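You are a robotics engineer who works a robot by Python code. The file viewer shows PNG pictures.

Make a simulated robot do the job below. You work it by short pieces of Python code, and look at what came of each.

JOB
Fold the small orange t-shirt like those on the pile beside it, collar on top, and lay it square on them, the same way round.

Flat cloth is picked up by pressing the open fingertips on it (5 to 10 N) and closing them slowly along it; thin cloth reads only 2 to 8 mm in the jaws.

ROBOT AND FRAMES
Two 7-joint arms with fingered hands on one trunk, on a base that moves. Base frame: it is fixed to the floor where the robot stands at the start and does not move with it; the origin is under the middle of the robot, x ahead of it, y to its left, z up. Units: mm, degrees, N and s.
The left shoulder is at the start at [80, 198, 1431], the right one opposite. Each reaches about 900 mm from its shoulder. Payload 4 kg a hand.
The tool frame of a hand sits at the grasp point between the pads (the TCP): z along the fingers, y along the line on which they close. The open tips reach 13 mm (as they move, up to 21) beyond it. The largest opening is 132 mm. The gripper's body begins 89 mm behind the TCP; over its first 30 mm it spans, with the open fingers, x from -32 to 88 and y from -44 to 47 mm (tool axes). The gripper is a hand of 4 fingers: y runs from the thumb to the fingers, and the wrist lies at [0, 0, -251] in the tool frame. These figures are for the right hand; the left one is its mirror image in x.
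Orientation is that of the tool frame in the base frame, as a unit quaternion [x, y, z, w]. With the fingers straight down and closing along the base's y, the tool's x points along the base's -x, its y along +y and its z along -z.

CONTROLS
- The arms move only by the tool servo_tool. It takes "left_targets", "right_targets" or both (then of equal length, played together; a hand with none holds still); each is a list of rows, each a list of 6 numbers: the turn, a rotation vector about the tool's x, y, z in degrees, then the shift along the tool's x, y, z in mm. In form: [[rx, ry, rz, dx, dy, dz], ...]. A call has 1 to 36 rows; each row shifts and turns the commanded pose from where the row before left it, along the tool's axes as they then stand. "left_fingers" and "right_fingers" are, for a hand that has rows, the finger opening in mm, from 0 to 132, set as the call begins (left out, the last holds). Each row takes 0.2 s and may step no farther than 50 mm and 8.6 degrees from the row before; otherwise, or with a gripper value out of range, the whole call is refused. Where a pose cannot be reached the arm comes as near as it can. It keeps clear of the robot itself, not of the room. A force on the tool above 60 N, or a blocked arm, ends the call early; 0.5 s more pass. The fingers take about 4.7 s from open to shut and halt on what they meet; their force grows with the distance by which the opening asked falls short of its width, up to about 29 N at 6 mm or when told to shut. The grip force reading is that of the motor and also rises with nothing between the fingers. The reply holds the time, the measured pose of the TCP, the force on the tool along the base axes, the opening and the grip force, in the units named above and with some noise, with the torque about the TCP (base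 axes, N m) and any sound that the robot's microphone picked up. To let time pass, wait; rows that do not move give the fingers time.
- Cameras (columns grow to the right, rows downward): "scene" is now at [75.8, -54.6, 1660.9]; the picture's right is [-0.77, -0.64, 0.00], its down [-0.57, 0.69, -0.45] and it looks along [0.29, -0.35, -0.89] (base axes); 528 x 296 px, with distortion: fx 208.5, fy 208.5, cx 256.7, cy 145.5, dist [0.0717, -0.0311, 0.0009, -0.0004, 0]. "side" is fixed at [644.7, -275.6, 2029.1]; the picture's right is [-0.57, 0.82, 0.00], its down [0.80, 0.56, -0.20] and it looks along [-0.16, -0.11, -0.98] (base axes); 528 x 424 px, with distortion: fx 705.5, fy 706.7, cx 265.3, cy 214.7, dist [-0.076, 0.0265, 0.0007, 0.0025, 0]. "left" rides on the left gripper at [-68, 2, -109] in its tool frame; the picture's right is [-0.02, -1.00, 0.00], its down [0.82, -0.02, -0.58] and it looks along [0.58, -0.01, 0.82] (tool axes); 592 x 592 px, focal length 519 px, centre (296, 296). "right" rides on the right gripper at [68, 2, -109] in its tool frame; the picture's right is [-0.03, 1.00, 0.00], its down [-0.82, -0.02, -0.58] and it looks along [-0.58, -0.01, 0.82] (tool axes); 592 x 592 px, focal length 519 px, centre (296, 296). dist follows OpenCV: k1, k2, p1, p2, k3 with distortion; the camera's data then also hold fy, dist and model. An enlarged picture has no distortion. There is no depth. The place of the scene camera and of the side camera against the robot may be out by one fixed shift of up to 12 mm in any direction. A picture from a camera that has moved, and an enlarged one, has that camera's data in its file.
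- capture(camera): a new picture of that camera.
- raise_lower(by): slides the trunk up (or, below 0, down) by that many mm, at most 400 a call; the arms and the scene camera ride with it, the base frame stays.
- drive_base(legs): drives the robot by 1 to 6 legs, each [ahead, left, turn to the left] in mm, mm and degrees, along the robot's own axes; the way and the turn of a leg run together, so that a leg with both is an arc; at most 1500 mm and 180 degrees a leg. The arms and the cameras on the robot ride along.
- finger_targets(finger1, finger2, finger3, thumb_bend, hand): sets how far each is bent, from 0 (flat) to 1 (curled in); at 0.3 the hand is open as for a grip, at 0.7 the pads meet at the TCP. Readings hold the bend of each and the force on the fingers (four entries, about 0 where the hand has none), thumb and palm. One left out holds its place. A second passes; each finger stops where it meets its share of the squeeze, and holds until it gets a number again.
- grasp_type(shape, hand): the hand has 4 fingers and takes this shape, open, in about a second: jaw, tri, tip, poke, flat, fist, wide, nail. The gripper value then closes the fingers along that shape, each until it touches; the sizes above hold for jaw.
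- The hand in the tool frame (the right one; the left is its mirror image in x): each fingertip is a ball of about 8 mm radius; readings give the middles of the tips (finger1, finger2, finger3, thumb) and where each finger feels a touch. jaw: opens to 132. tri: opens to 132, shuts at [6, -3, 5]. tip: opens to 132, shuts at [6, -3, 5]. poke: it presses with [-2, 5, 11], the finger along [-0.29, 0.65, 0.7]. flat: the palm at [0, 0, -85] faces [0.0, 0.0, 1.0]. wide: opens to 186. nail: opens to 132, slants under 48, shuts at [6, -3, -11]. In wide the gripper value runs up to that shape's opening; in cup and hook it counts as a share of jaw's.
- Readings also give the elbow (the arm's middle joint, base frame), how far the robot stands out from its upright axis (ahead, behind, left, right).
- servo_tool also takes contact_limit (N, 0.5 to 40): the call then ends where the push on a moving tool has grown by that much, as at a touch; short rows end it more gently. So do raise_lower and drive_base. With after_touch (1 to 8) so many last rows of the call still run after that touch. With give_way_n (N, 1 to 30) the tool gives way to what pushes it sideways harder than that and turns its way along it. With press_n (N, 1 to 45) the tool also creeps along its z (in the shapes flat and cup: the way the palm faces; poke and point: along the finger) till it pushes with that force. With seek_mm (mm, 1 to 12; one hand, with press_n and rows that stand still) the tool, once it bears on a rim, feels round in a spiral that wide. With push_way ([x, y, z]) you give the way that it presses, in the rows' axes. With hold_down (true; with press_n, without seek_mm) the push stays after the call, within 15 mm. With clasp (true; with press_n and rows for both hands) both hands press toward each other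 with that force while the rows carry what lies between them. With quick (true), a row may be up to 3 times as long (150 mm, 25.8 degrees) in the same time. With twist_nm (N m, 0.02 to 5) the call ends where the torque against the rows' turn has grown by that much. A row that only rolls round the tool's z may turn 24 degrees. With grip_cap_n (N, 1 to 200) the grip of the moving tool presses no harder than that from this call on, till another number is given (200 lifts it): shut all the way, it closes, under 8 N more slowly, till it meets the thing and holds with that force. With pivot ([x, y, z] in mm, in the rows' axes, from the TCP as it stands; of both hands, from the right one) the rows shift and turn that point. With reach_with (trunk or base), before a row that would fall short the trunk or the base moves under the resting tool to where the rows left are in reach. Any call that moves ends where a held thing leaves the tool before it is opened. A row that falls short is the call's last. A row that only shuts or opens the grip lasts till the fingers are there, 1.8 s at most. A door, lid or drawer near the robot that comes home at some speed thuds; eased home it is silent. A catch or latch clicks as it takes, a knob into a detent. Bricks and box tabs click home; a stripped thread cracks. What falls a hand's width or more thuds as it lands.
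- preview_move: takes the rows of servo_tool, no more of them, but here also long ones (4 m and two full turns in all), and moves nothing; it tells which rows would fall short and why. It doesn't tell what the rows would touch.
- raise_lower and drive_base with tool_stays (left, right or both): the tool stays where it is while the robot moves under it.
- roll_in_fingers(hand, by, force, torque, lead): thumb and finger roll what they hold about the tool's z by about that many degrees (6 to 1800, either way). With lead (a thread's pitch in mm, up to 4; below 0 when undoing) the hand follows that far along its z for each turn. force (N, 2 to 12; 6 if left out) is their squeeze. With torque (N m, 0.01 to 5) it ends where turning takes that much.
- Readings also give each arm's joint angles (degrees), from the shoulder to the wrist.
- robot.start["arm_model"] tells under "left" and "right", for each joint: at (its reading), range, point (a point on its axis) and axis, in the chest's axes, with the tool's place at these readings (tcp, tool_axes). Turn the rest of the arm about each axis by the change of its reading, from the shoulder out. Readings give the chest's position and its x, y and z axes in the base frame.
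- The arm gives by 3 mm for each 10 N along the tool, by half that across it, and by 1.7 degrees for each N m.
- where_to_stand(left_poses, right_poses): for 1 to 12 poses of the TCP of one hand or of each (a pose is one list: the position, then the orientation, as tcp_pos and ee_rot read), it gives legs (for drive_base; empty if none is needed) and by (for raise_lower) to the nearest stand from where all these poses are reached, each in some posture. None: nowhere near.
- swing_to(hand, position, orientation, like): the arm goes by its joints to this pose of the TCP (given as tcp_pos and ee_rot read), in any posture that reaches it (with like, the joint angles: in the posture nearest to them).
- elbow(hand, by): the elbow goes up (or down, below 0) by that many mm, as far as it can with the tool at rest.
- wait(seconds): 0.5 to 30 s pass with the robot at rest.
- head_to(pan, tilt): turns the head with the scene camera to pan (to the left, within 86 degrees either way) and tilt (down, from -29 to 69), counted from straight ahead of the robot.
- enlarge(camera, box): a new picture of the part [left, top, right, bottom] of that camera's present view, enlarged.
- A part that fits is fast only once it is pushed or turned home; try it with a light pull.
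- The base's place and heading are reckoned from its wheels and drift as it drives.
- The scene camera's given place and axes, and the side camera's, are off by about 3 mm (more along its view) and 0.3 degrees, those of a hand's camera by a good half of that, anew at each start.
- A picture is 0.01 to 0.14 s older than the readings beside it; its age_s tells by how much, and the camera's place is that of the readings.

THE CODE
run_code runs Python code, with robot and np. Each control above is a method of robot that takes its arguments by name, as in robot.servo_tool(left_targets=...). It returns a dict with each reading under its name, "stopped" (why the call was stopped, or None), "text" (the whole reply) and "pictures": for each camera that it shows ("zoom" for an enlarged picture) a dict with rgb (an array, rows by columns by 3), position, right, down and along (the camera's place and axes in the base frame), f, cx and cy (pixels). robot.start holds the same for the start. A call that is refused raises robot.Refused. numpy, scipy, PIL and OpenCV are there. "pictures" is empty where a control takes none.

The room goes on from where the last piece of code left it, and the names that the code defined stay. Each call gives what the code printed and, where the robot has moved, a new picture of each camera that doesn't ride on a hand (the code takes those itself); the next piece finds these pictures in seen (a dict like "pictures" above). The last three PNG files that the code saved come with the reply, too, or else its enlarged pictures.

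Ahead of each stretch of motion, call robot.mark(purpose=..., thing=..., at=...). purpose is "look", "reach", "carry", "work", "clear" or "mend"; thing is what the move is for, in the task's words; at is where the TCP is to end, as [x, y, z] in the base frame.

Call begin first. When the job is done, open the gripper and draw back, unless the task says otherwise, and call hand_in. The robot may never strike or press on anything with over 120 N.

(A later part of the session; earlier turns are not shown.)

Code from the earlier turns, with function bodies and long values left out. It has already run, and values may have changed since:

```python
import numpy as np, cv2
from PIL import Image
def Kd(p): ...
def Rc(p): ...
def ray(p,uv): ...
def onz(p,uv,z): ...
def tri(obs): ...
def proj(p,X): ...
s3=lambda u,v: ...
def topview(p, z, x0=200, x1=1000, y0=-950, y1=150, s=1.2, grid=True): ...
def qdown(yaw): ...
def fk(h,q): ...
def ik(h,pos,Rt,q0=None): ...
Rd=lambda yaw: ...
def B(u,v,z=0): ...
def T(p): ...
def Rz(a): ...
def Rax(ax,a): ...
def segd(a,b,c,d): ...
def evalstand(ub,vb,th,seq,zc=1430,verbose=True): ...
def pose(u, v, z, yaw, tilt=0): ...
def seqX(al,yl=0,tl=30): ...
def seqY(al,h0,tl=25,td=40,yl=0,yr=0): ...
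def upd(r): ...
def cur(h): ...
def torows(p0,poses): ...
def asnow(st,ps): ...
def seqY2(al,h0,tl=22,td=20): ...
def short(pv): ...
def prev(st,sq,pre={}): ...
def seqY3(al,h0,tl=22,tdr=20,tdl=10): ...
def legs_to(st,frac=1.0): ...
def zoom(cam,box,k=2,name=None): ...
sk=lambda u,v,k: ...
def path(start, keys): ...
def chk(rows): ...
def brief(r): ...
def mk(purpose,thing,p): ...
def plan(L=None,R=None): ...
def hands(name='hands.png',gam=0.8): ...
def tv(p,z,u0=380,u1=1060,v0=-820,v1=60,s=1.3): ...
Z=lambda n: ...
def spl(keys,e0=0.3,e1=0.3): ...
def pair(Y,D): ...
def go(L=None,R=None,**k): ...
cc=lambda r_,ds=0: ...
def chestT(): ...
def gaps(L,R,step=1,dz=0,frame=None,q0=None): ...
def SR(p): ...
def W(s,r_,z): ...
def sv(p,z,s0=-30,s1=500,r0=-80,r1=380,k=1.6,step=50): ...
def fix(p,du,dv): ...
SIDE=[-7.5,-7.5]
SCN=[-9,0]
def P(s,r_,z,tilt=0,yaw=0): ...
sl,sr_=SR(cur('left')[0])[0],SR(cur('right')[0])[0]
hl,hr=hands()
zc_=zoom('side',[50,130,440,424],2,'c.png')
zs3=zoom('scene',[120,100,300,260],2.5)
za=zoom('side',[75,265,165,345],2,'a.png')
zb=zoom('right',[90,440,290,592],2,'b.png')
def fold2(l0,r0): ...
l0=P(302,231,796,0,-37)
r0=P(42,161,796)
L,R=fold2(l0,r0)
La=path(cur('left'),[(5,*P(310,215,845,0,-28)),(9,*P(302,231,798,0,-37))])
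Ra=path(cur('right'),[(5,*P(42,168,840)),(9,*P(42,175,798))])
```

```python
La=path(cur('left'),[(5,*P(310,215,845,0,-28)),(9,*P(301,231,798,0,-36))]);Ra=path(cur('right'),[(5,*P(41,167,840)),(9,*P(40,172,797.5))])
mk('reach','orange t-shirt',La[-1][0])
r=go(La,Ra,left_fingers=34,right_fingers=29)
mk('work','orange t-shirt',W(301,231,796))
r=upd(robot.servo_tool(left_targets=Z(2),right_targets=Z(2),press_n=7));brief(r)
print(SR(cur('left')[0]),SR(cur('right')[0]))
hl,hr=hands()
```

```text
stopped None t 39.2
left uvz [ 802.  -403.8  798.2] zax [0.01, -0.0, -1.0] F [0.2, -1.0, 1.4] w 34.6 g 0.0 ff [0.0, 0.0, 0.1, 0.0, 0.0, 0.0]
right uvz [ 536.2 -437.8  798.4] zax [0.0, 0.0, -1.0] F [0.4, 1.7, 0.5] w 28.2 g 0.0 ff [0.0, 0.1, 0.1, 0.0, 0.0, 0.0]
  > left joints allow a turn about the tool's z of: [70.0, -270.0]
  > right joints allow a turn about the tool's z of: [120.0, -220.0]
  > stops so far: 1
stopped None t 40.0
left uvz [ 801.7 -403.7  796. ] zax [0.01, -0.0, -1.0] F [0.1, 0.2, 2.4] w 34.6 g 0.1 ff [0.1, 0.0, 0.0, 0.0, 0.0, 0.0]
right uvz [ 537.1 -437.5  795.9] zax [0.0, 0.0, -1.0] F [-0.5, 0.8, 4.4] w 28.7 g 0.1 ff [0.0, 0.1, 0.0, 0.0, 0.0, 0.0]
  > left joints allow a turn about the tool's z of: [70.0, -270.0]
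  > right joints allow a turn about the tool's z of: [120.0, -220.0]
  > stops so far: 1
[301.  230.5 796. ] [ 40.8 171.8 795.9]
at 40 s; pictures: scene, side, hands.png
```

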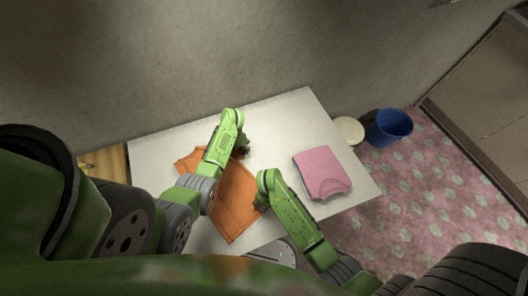

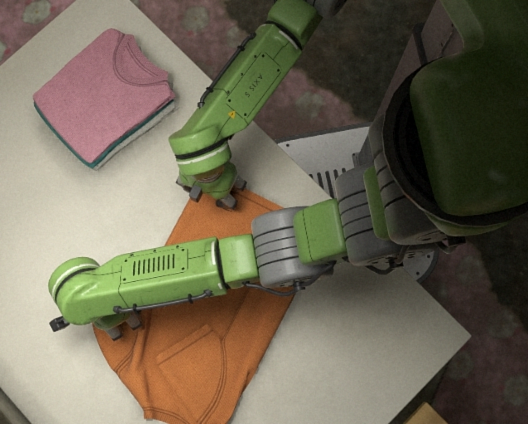

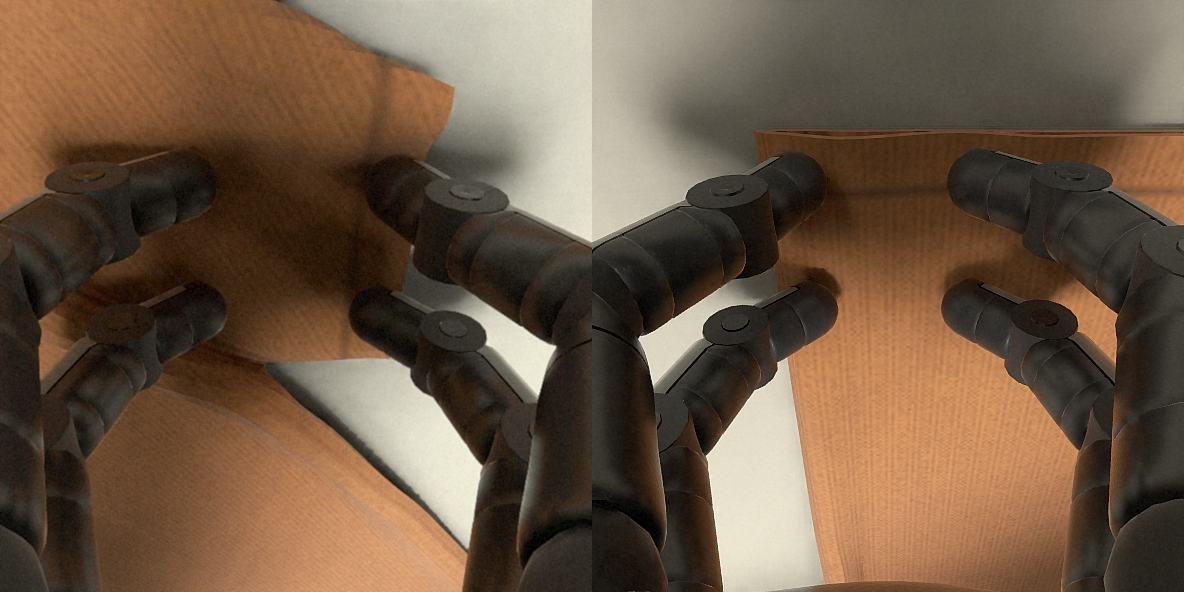

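```python
r=upd(robot.servo_tool(left_targets=Z(3),right_targets=Z(3),press_n=8));brief(r)
r=upd(robot.servo_tool(left_targets=Z(8),right_targets=[[0,0,0,0,2.2,0]]*5+Z(3),press_n=8,left_fingers=0,right_fingers=0));brief(r)
print(SR(cur('left')[0]),SR(cur('right')[0]),r['left_fingertips'],r['right_fingertips'])
hl,hr=hands()
```

```text
stopped None t 41.1
left uvz [ 802.  -404.1  795.8] zax [0.01, -0.0, -1.0] F [-1.2, 1.6, 9.2] w 32.3 g 0.1 ff [0.1, 0.0, 0.1, 0.1, 0.0, 0.1]
right uvz [ 537.2 -437.4  795.7] zax [0.01, -0.0, -1.0] F [0.6, 0.7, 7.8] w 29.5 g 0.1 ff [0.0, 0.0, 0.0, 0.0, 0.0, 0.0]
  > left joints allow a turn about the tool's z of: [70.0, -270.0]
  > right joints allow a turn about the tool's z of: [120.0, -220.0]
  > stops so far: 1
stopped None t 43.2
left uvz [ 803.1 -404.7  795.5] zax [0.01, -0.0, -1.0] F [-0.7, 0.8, 8.5] w 0.0 g 28.9 ff [0.1, 0.0, 0.0, 0.1, 0.0, 0.0]
right uvz [ 534.1 -426.6  796.4] zax [0.01, -0.0, -1.0] F [1.9, -0.1, 7.5] w 0.0 g 29.0 ff [0.0, 0.0, 0.0, 0.1, 0.0, 0.1]
  > left joints allow a turn about the tool's z of: [70.0, -270.0]
  > right joints allow a turn about the tool's z of: [120.0, -220.0]
  > stops so far: 1
[302.  232.  795.5] [ 41.7 160.5 796.4] [[-18.0, 9.9, 4.5], [18.0, 8.2, 5.1], [17.6, -6.6, 5.0], [-17.5, -6.1, 5.3]] [[18.3, 5.8, 5.0], [-18.4, 6.5, 6.1], [-18.5, -10.0, 5.9], [18.4, -8.7, 4.6]]
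at 43 s; pictures: scene, side, hands.png
```

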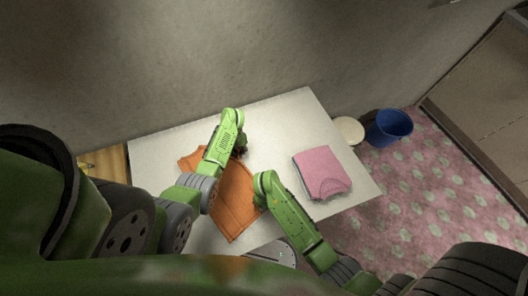

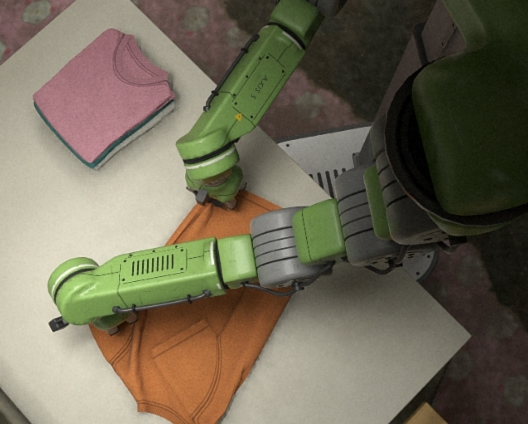

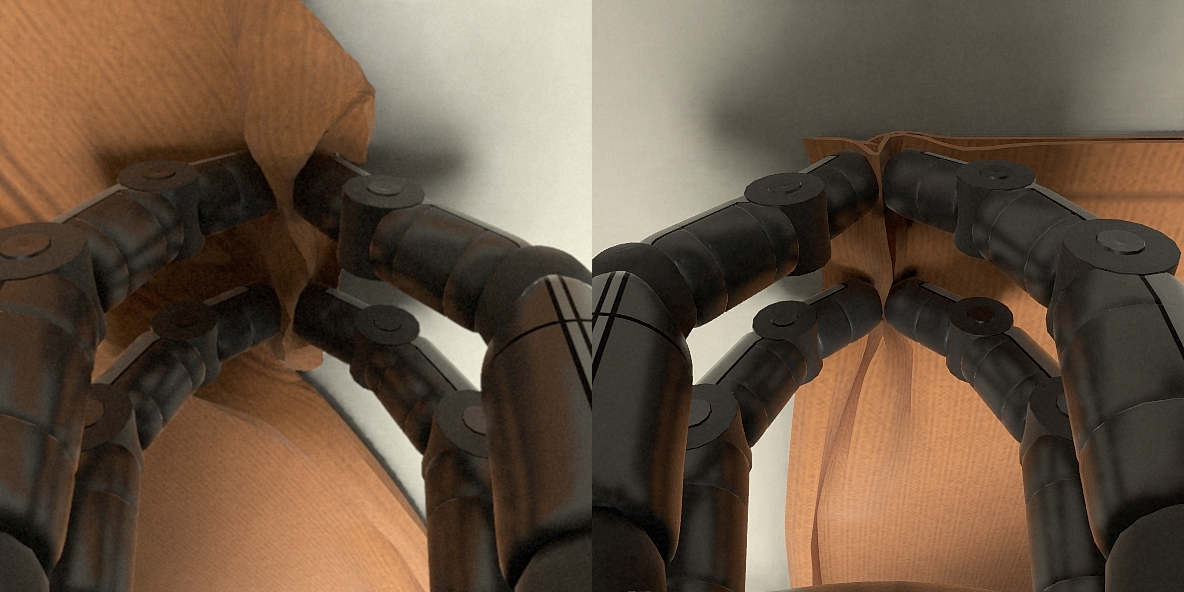

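```python
za=zoom('right',[190,100,390,360],2,'a.png')
zc_=zoom('side',[50,130,440,424],2)
zs3=zoom('scene',[120,100,300,260],2.5)
Image.fromarray(np.hstack([sv(fix(zc_,*SIDE),784),sv(fix(zs3,*SCN),784)])).save('b.png')
```

```text
at 43 s; pictures: a.png, b.png
```

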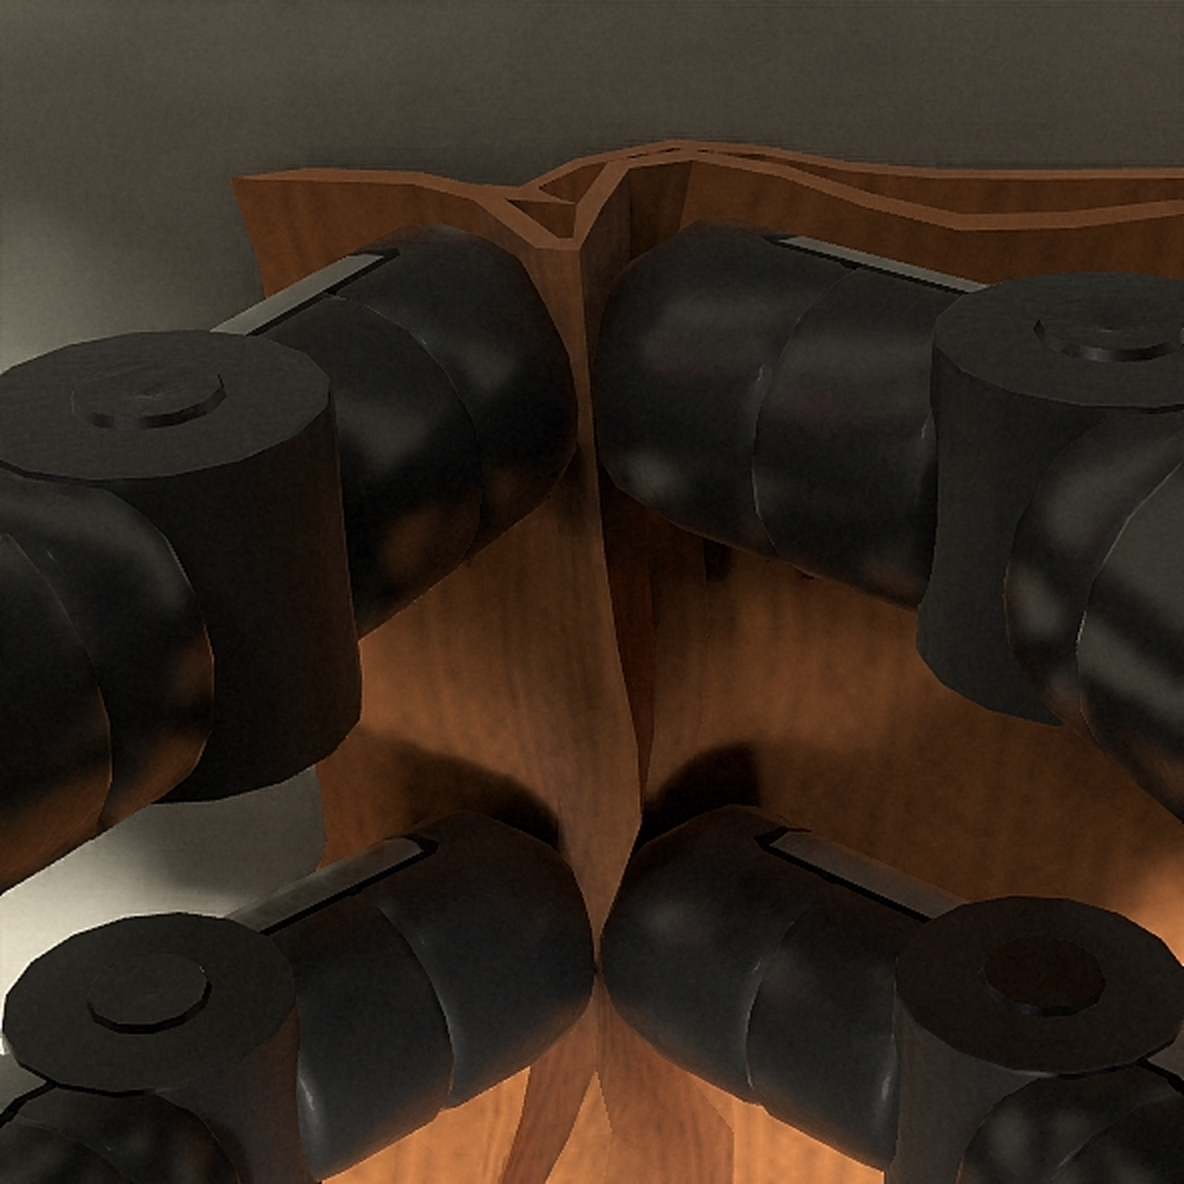

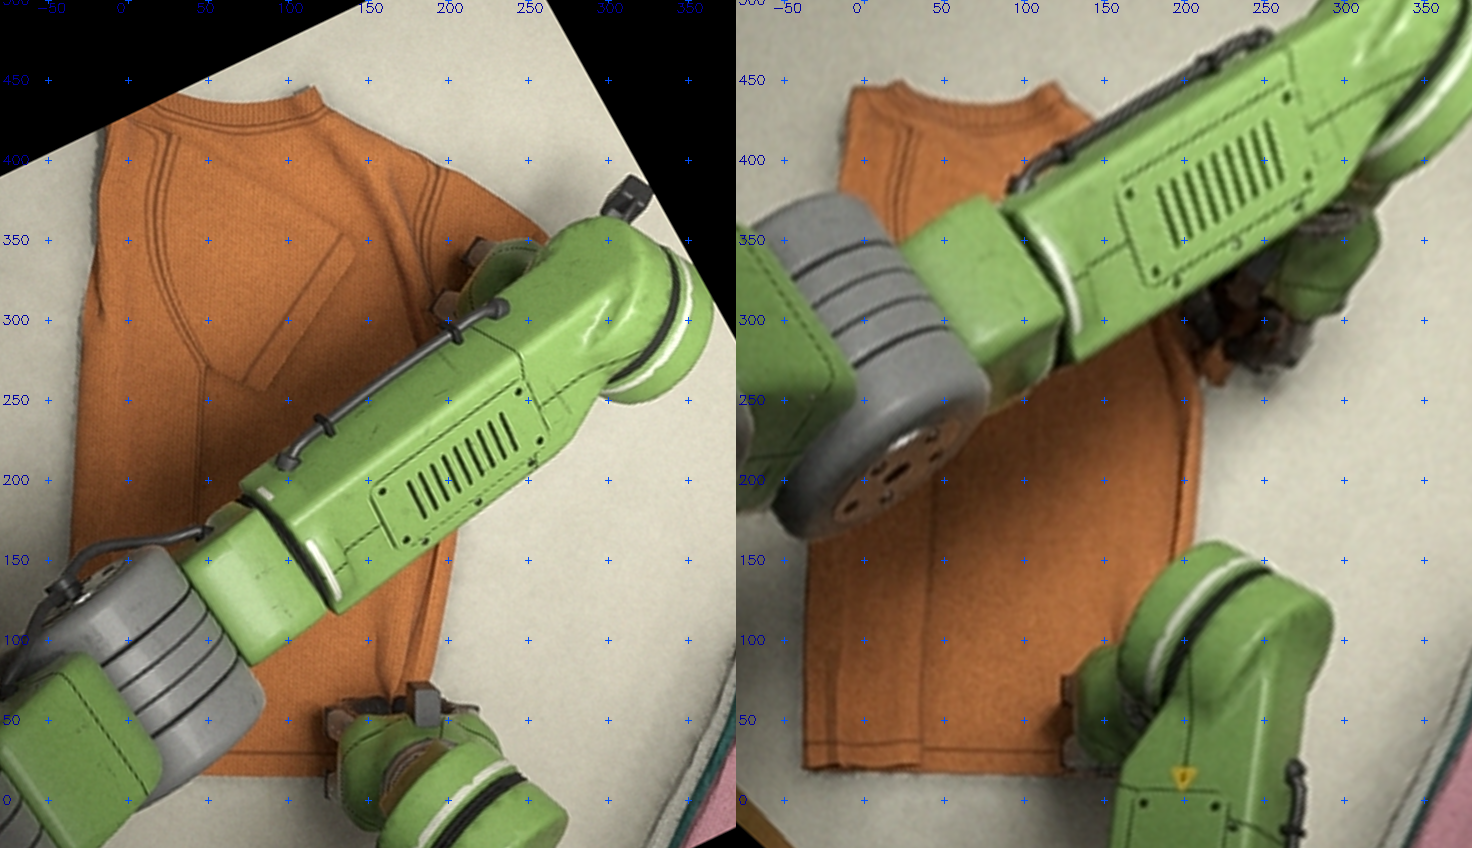

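```python
L=path(cur('left'),[(3,*P(305,219,828,3,-28)),(7,*P(316,158,862,8,-1)),(12,*P(328,81,811,10,28))])
R=path(cur('right'),[(3,*P(42,155,816,4)),(7,*P(42,143,834,12)),(12,*P(44,124,807,20))])
print(gaps(L[1::2],R[1::2]))
mk('work','orange t-shirt',L[-1][0])
r=go(L[:4],R[:4])
hl,hr=hands()
```

```text
[(179, 2, 2, 0, 0), (174, 2, 2, 0, 0), (170, 2, 2, 0, 0), (164, 2, 2, 0, 0), (154, 2, 2, 0, 0), (148, 2, 3, 0, 0)]
stopped None t 44.6
left uvz [ 799.3 -380.   835.2] zax [-0.0, -0.07, -1.0] F [-0.1, -1.1, -0.9] w 0.0 g 28.9 ff [0.0, 0.0, 0.0, 0.0, 0.1, 0.0]
right uvz [ 530.4 -420.4  818.8] zax [0.03, -0.09, -1.0] F [0.9, 0.4, -2.8] w 0.0 g 29.1 ff [0.1, 0.0, 0.0, 0.0, 0.0, 0.0]
  > left joints allow a turn about the tool's z of: [70.0, -270.0]
  > right joints allow a turn about the tool's z of: [120.0, -230.0]
  > stops so far: 1
at 45 s; pictures: scene, side, hands.png
```

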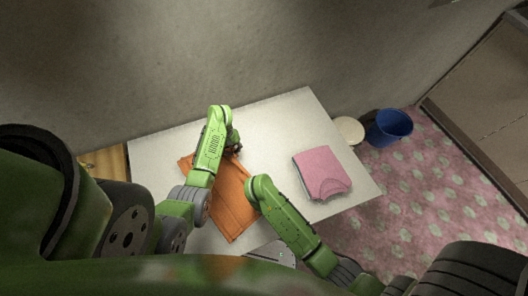

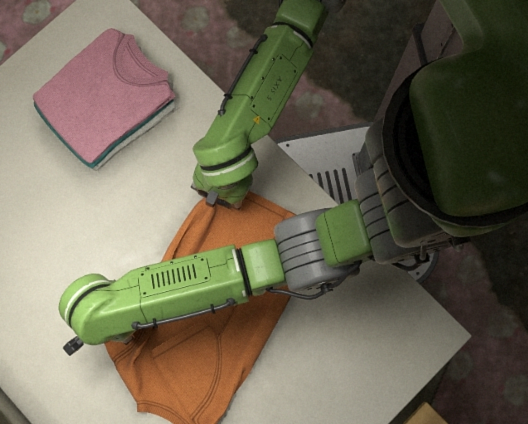

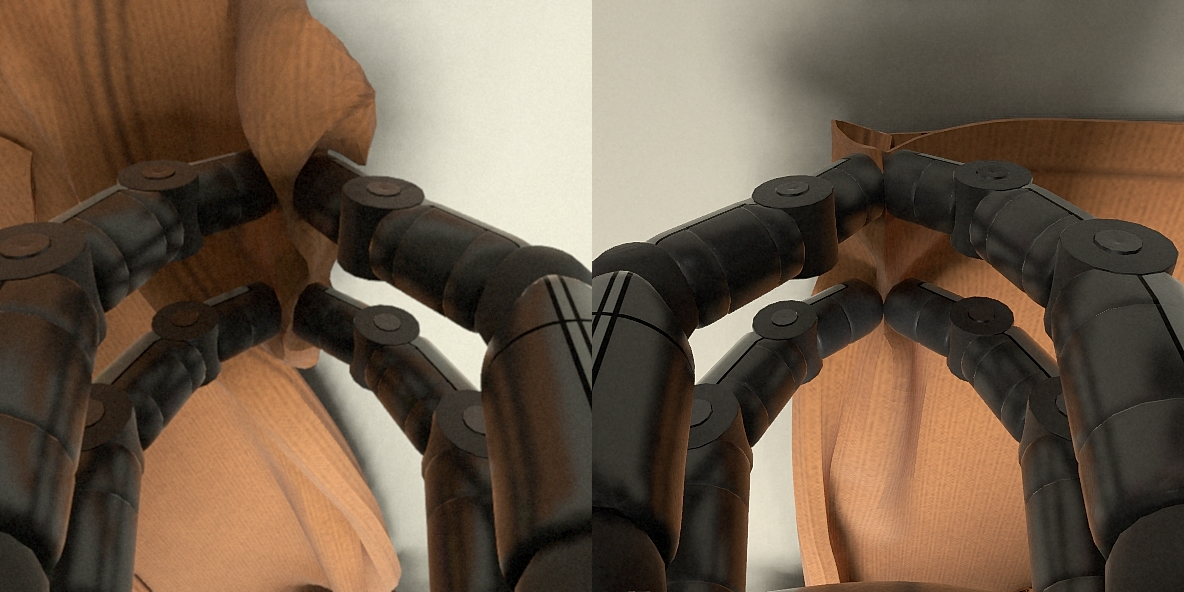

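```python
za=zoom('right',[190,80,450,340],2,'a.png')
zs3=zoom('scene',[200,150,290,235],2.5,'b.png')
zc_=zoom('side',[130,150,300,300],2,'c.png')
```

```text
at 45 s; pictures: a.png, b.png, c.png
```

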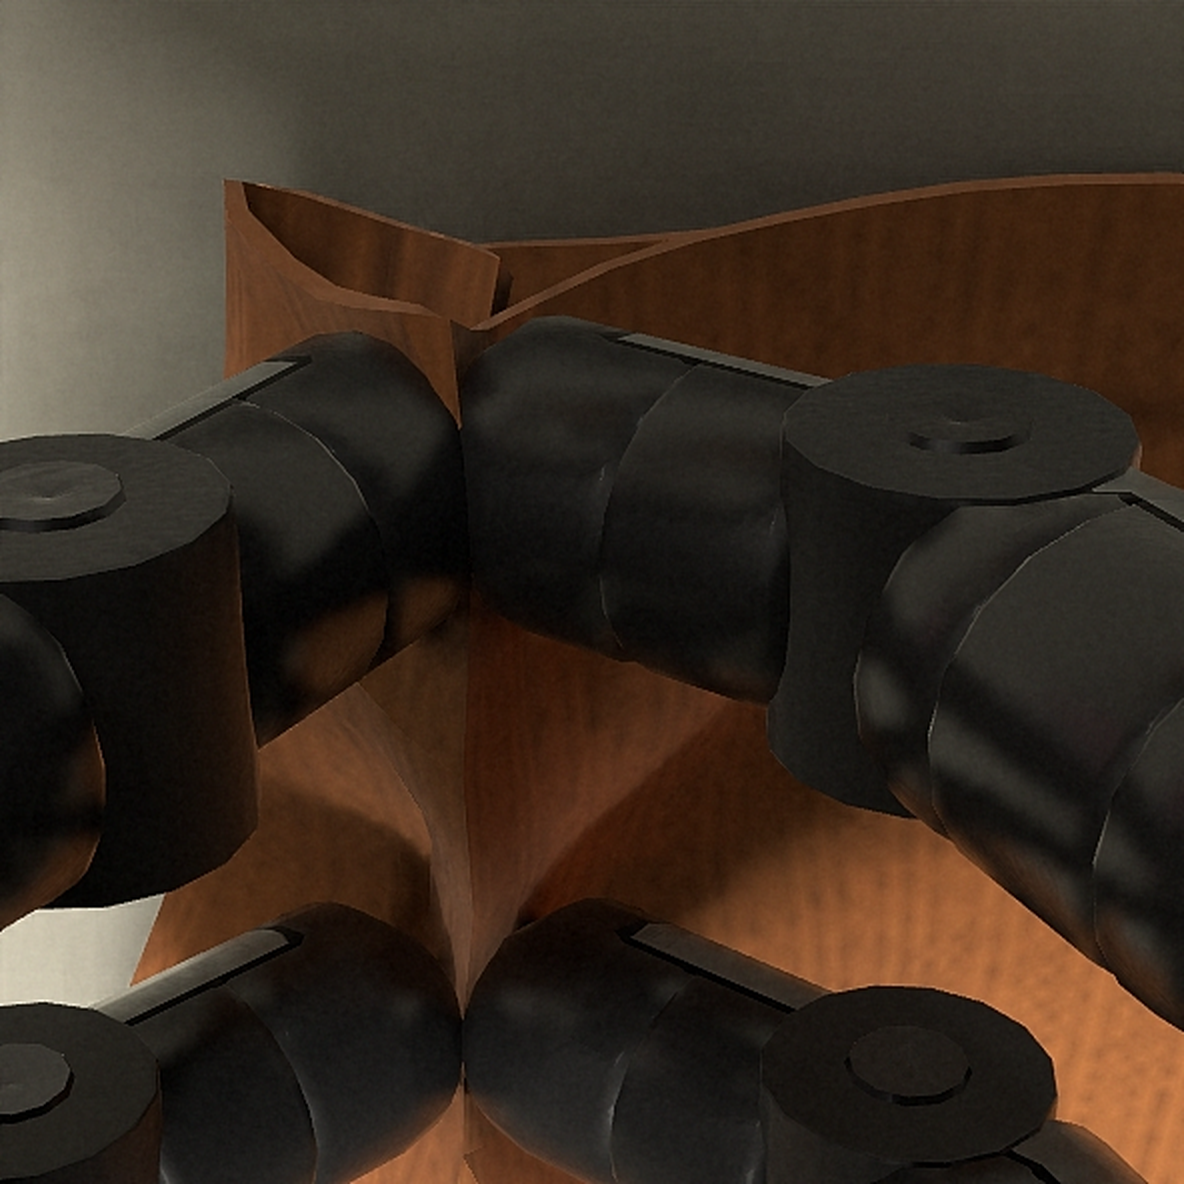

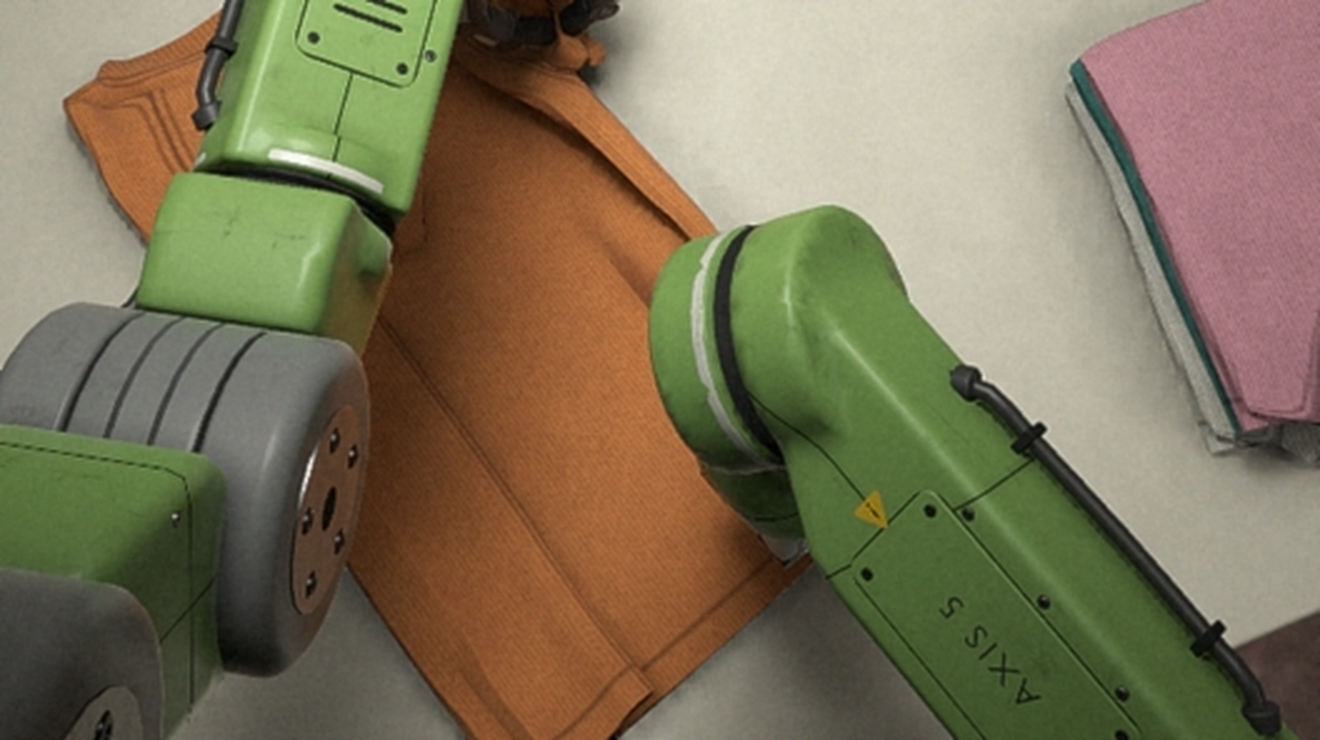

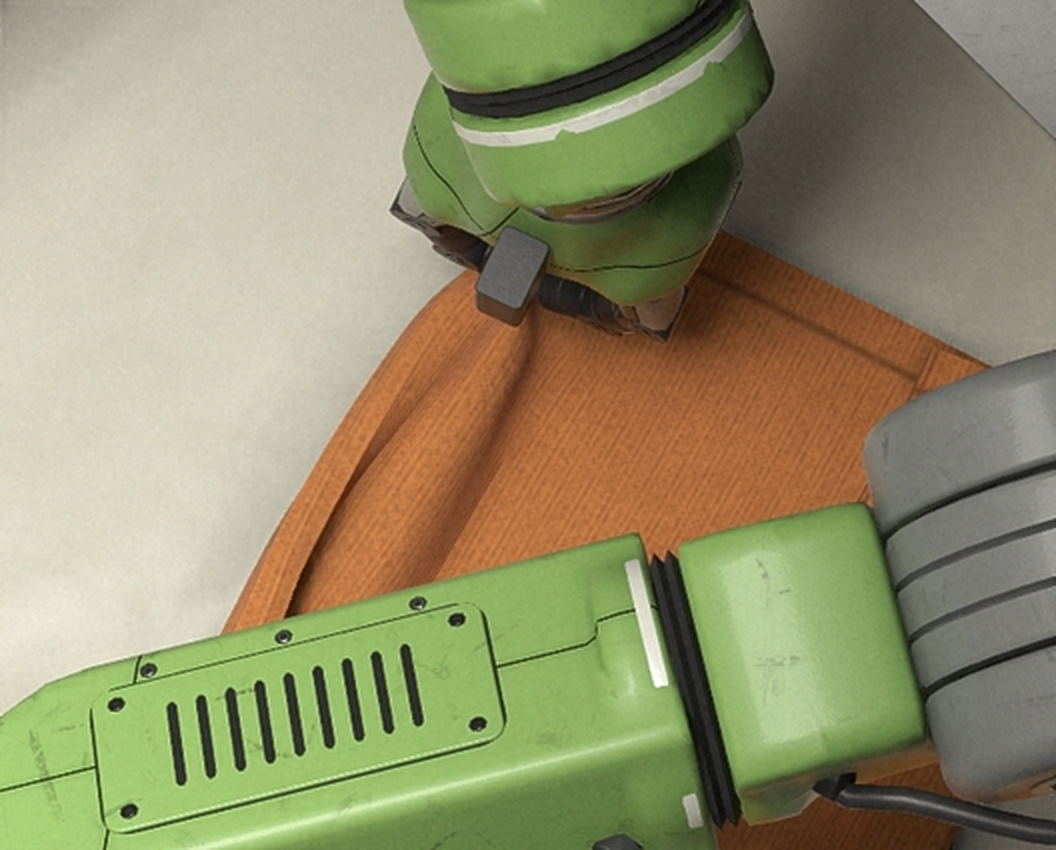

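```python
L=path(cur('left'),[(4,*P(317,155,862,8,0)),(10,*P(328,82,812,10,28))])
R=path(cur('right'),[(4,*P(43,118,852,6)),(10,*P(46,62,810,6))])
g=gaps(L[1::2],R[1::2]);print(g)
assert min(x[0] for x in g)>120
mk('work','orange t-shirt',L[-1][0])
r=go(L,R)
hl,hr=hands()
def maps(name='b.png',z=786):
    a=zoom('side',[50,130,440,424]);b=zoom('scene',[120,100,300,260])
    Image.fromarray(np.hstack([sv(fix(a,*SIDE),z,r1=260),sv(fix(b,*SCN),z,r1=260)])).save(name);return a,b
ms,mc=maps()
```

```text
[(172, 2, 2, 0, 0), (166, 2, 2, 0, 0), (157, 2, 2, 0, 0), (146, 2, 2, 0, 0), (140, 2, 3, 0, 0)]
stopped None t 47.4
left uvz [ 775.9 -254.6  811.5] zax [0.13, -0.12, -0.98] F [0.0, -2.4, 0.4] w 0.0 g 29.1 ff [0.1, 0.1, 0.0, 0.0, 0.0, 0.0]
right uvz [ 504.4 -331.4  809.5] zax [0.03, -0.1, -0.99] F [0.8, -0.1, 0.2] w 0.0 g 28.8 ff [0.0, 0.1, 0.0, 0.0, 0.0, 0.0]
  > left joints allow a turn about the tool's z of: [110.0, -230.0]
  > right joints allow a turn about the tool's z of: [100.0, -240.0]
  > stops so far: 1
at 48 s; pictures: scene, side, hands.png, b.png
```

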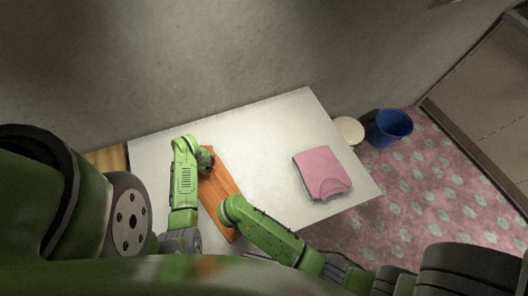

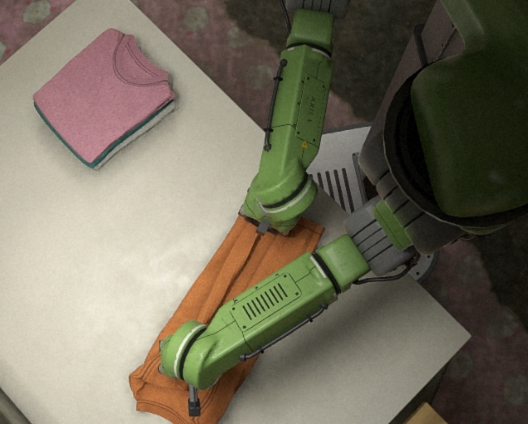

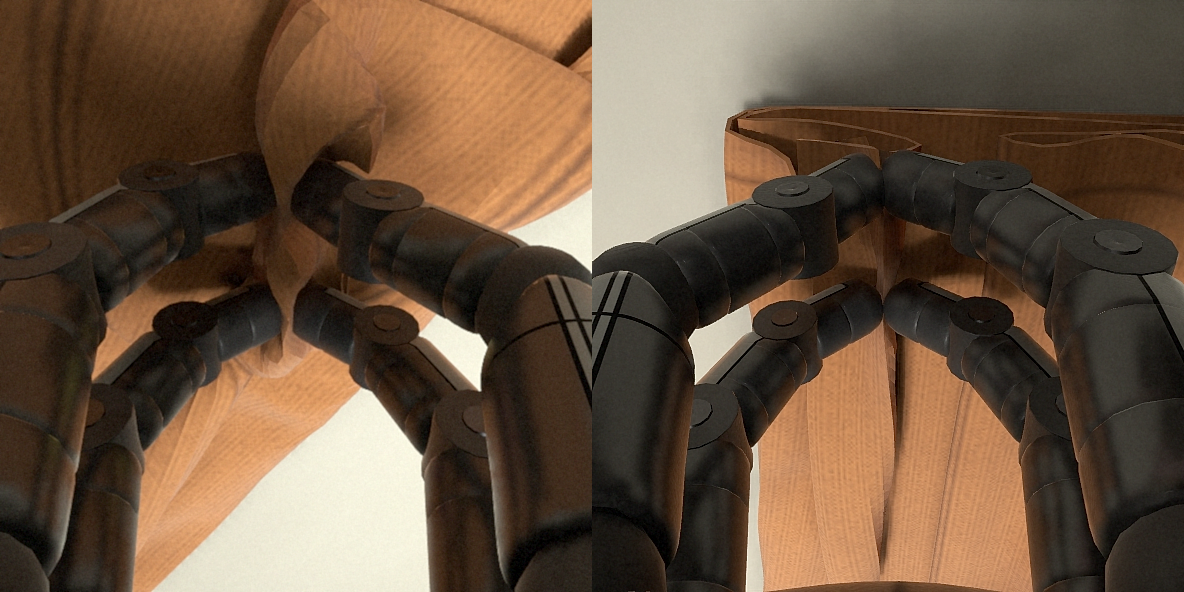

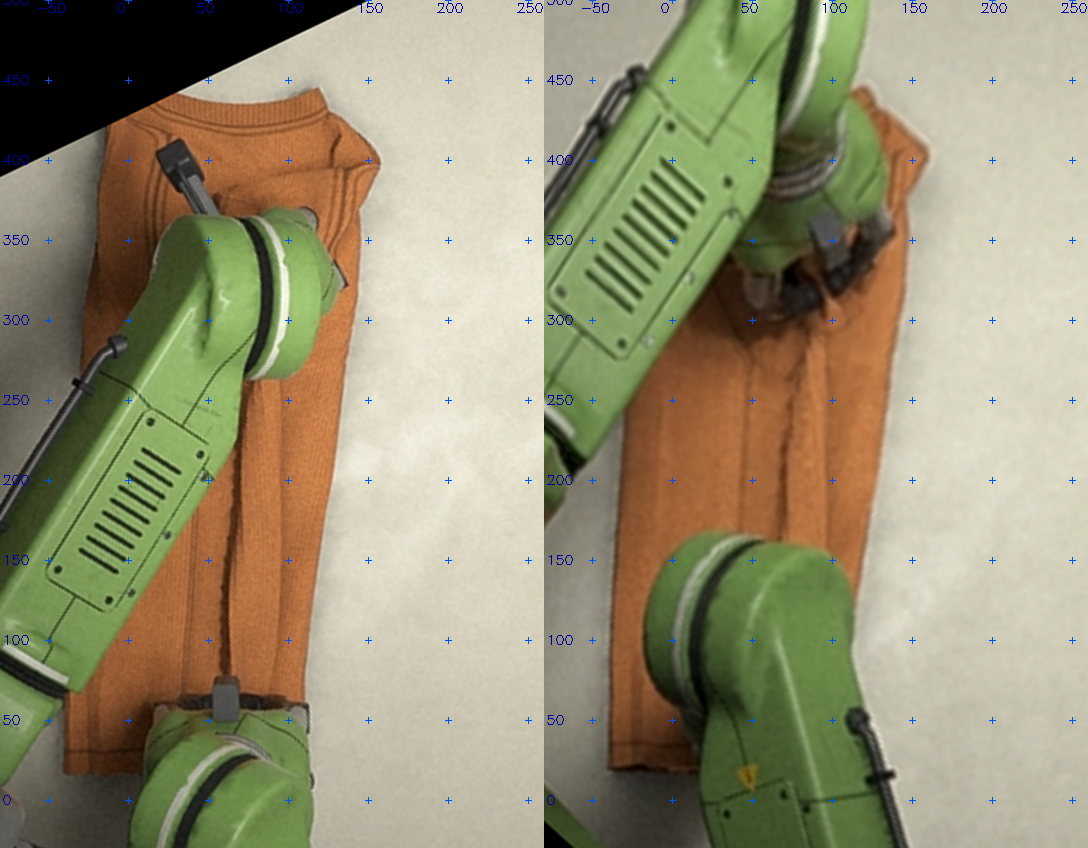

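```python
za=zoom('right',[110,50,370,310],2,'a.png')
print('nose',SR(onz(hr,(727-592,122),788)),SR(onz(hr,(757-592,450),786)),SR(onz(hr,(764-592,585),786)),'seam',SR(onz(hr,(798-592,140),795)),'flap1',SR(onz(hr,(1003-592,135),787)))
zb=zoom('side',[110,200,340,424],2,'b.png')
zc2=zoom('scene',[165,135,255,225],2.5,'c.png')
```

```text
nose [ 17.3 104.1 788. ] [152.2 120.9 786. ] [267.5 137.7 786. ] seam [ 19.5  83.9 795. ] flap1 [ 20.6  33.7 787. ]
at 48 s; pictures: a.png, b.png, c.png
```

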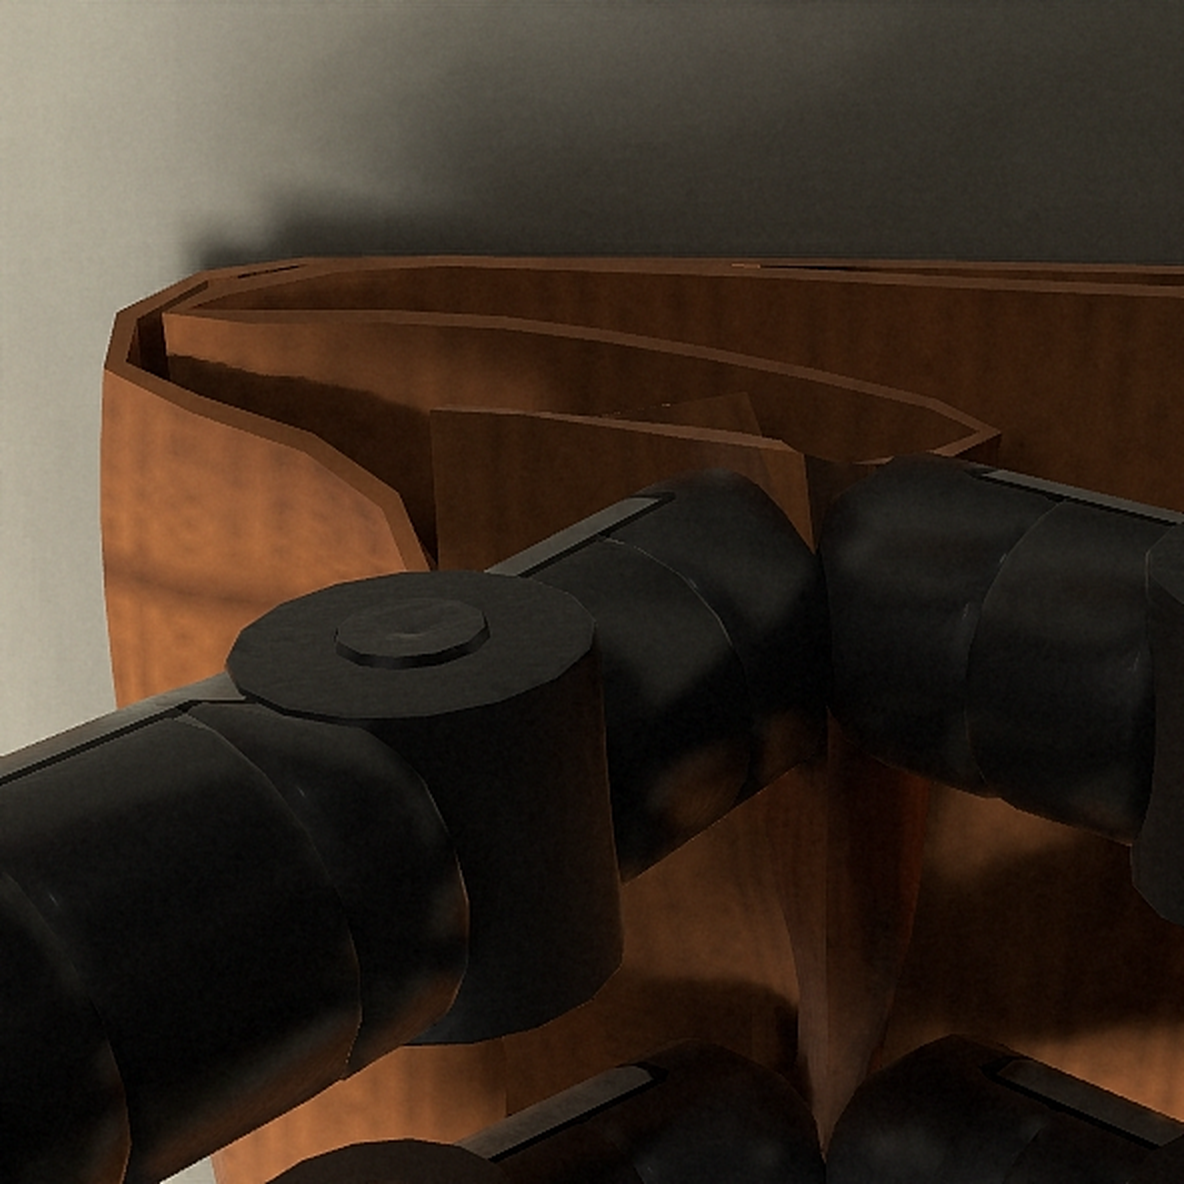

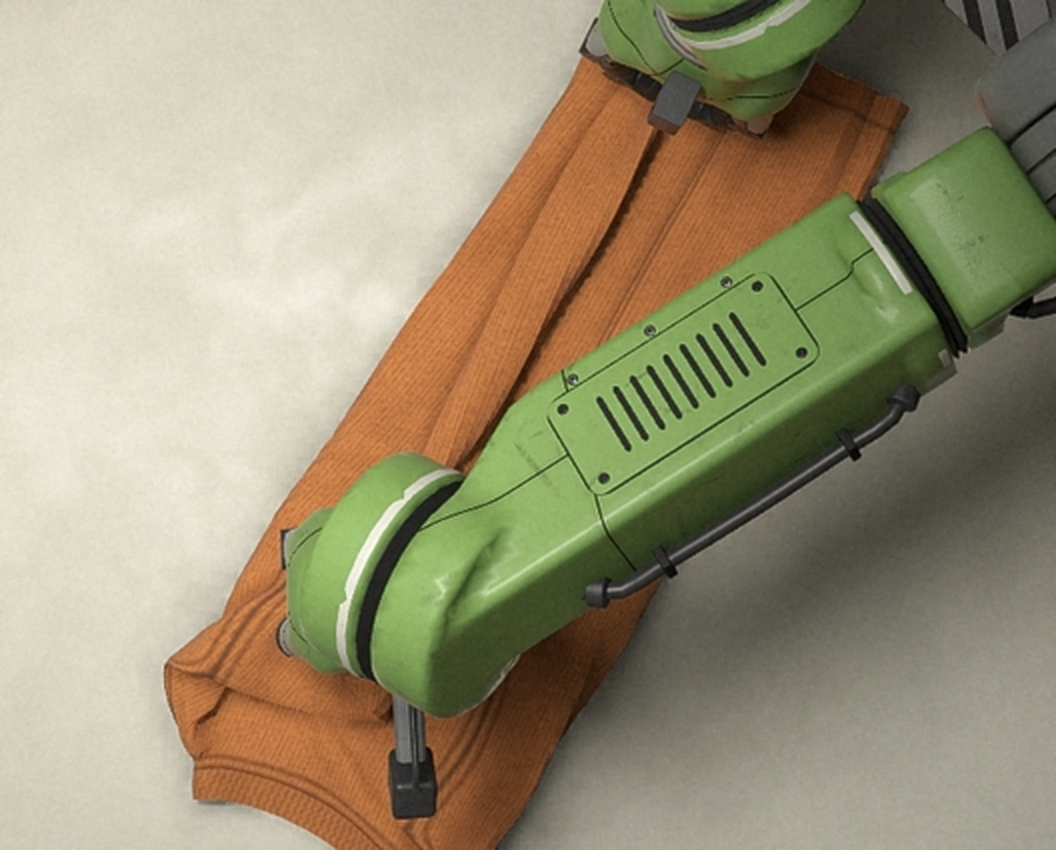

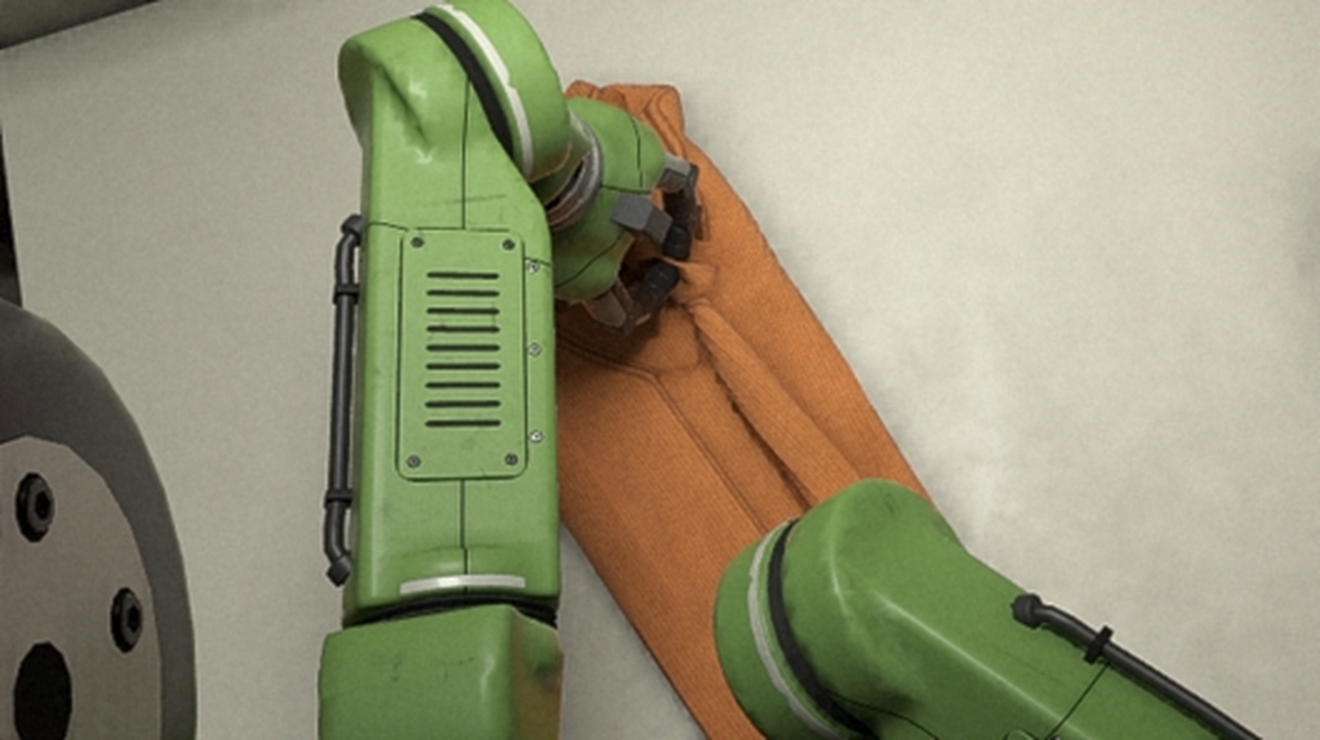

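```python
R=path(cur('right'),[(2,*P(45,76,820,7)),(5,*P(44,98,814,10))])
mk('work','orange t-shirt',R[-1][0])
r=go(None,R)
hl,hr=hands()
za=zoom('right',[110,50,370,310],2,'a.png')
ms,mc=maps()
```

```text
stopped None t 48.9
left uvz [ 775.7 -254.9  811.8] zax [0.13, -0.12, -0.98] F [0.0, -2.5, 0.3] w 0.0 g 29.1 ff [0.1, 0.0, 0.1, 0.0, 0.0, 0.1]
right uvz [ 515.4 -367.9  814.1] zax [0.06, -0.17, -0.98] F [0.1, 2.1, 0.3] w 0.0 g 29.2 ff [0.0, 0.1, 0.0, 0.0, 0.0, 0.0]
  > right joints allow a turn about the tool's z of: [100.0, -240.0]
  > stops so far: 1
at 49 s; pictures: scene, side, hands.png, a.png, b.png
```

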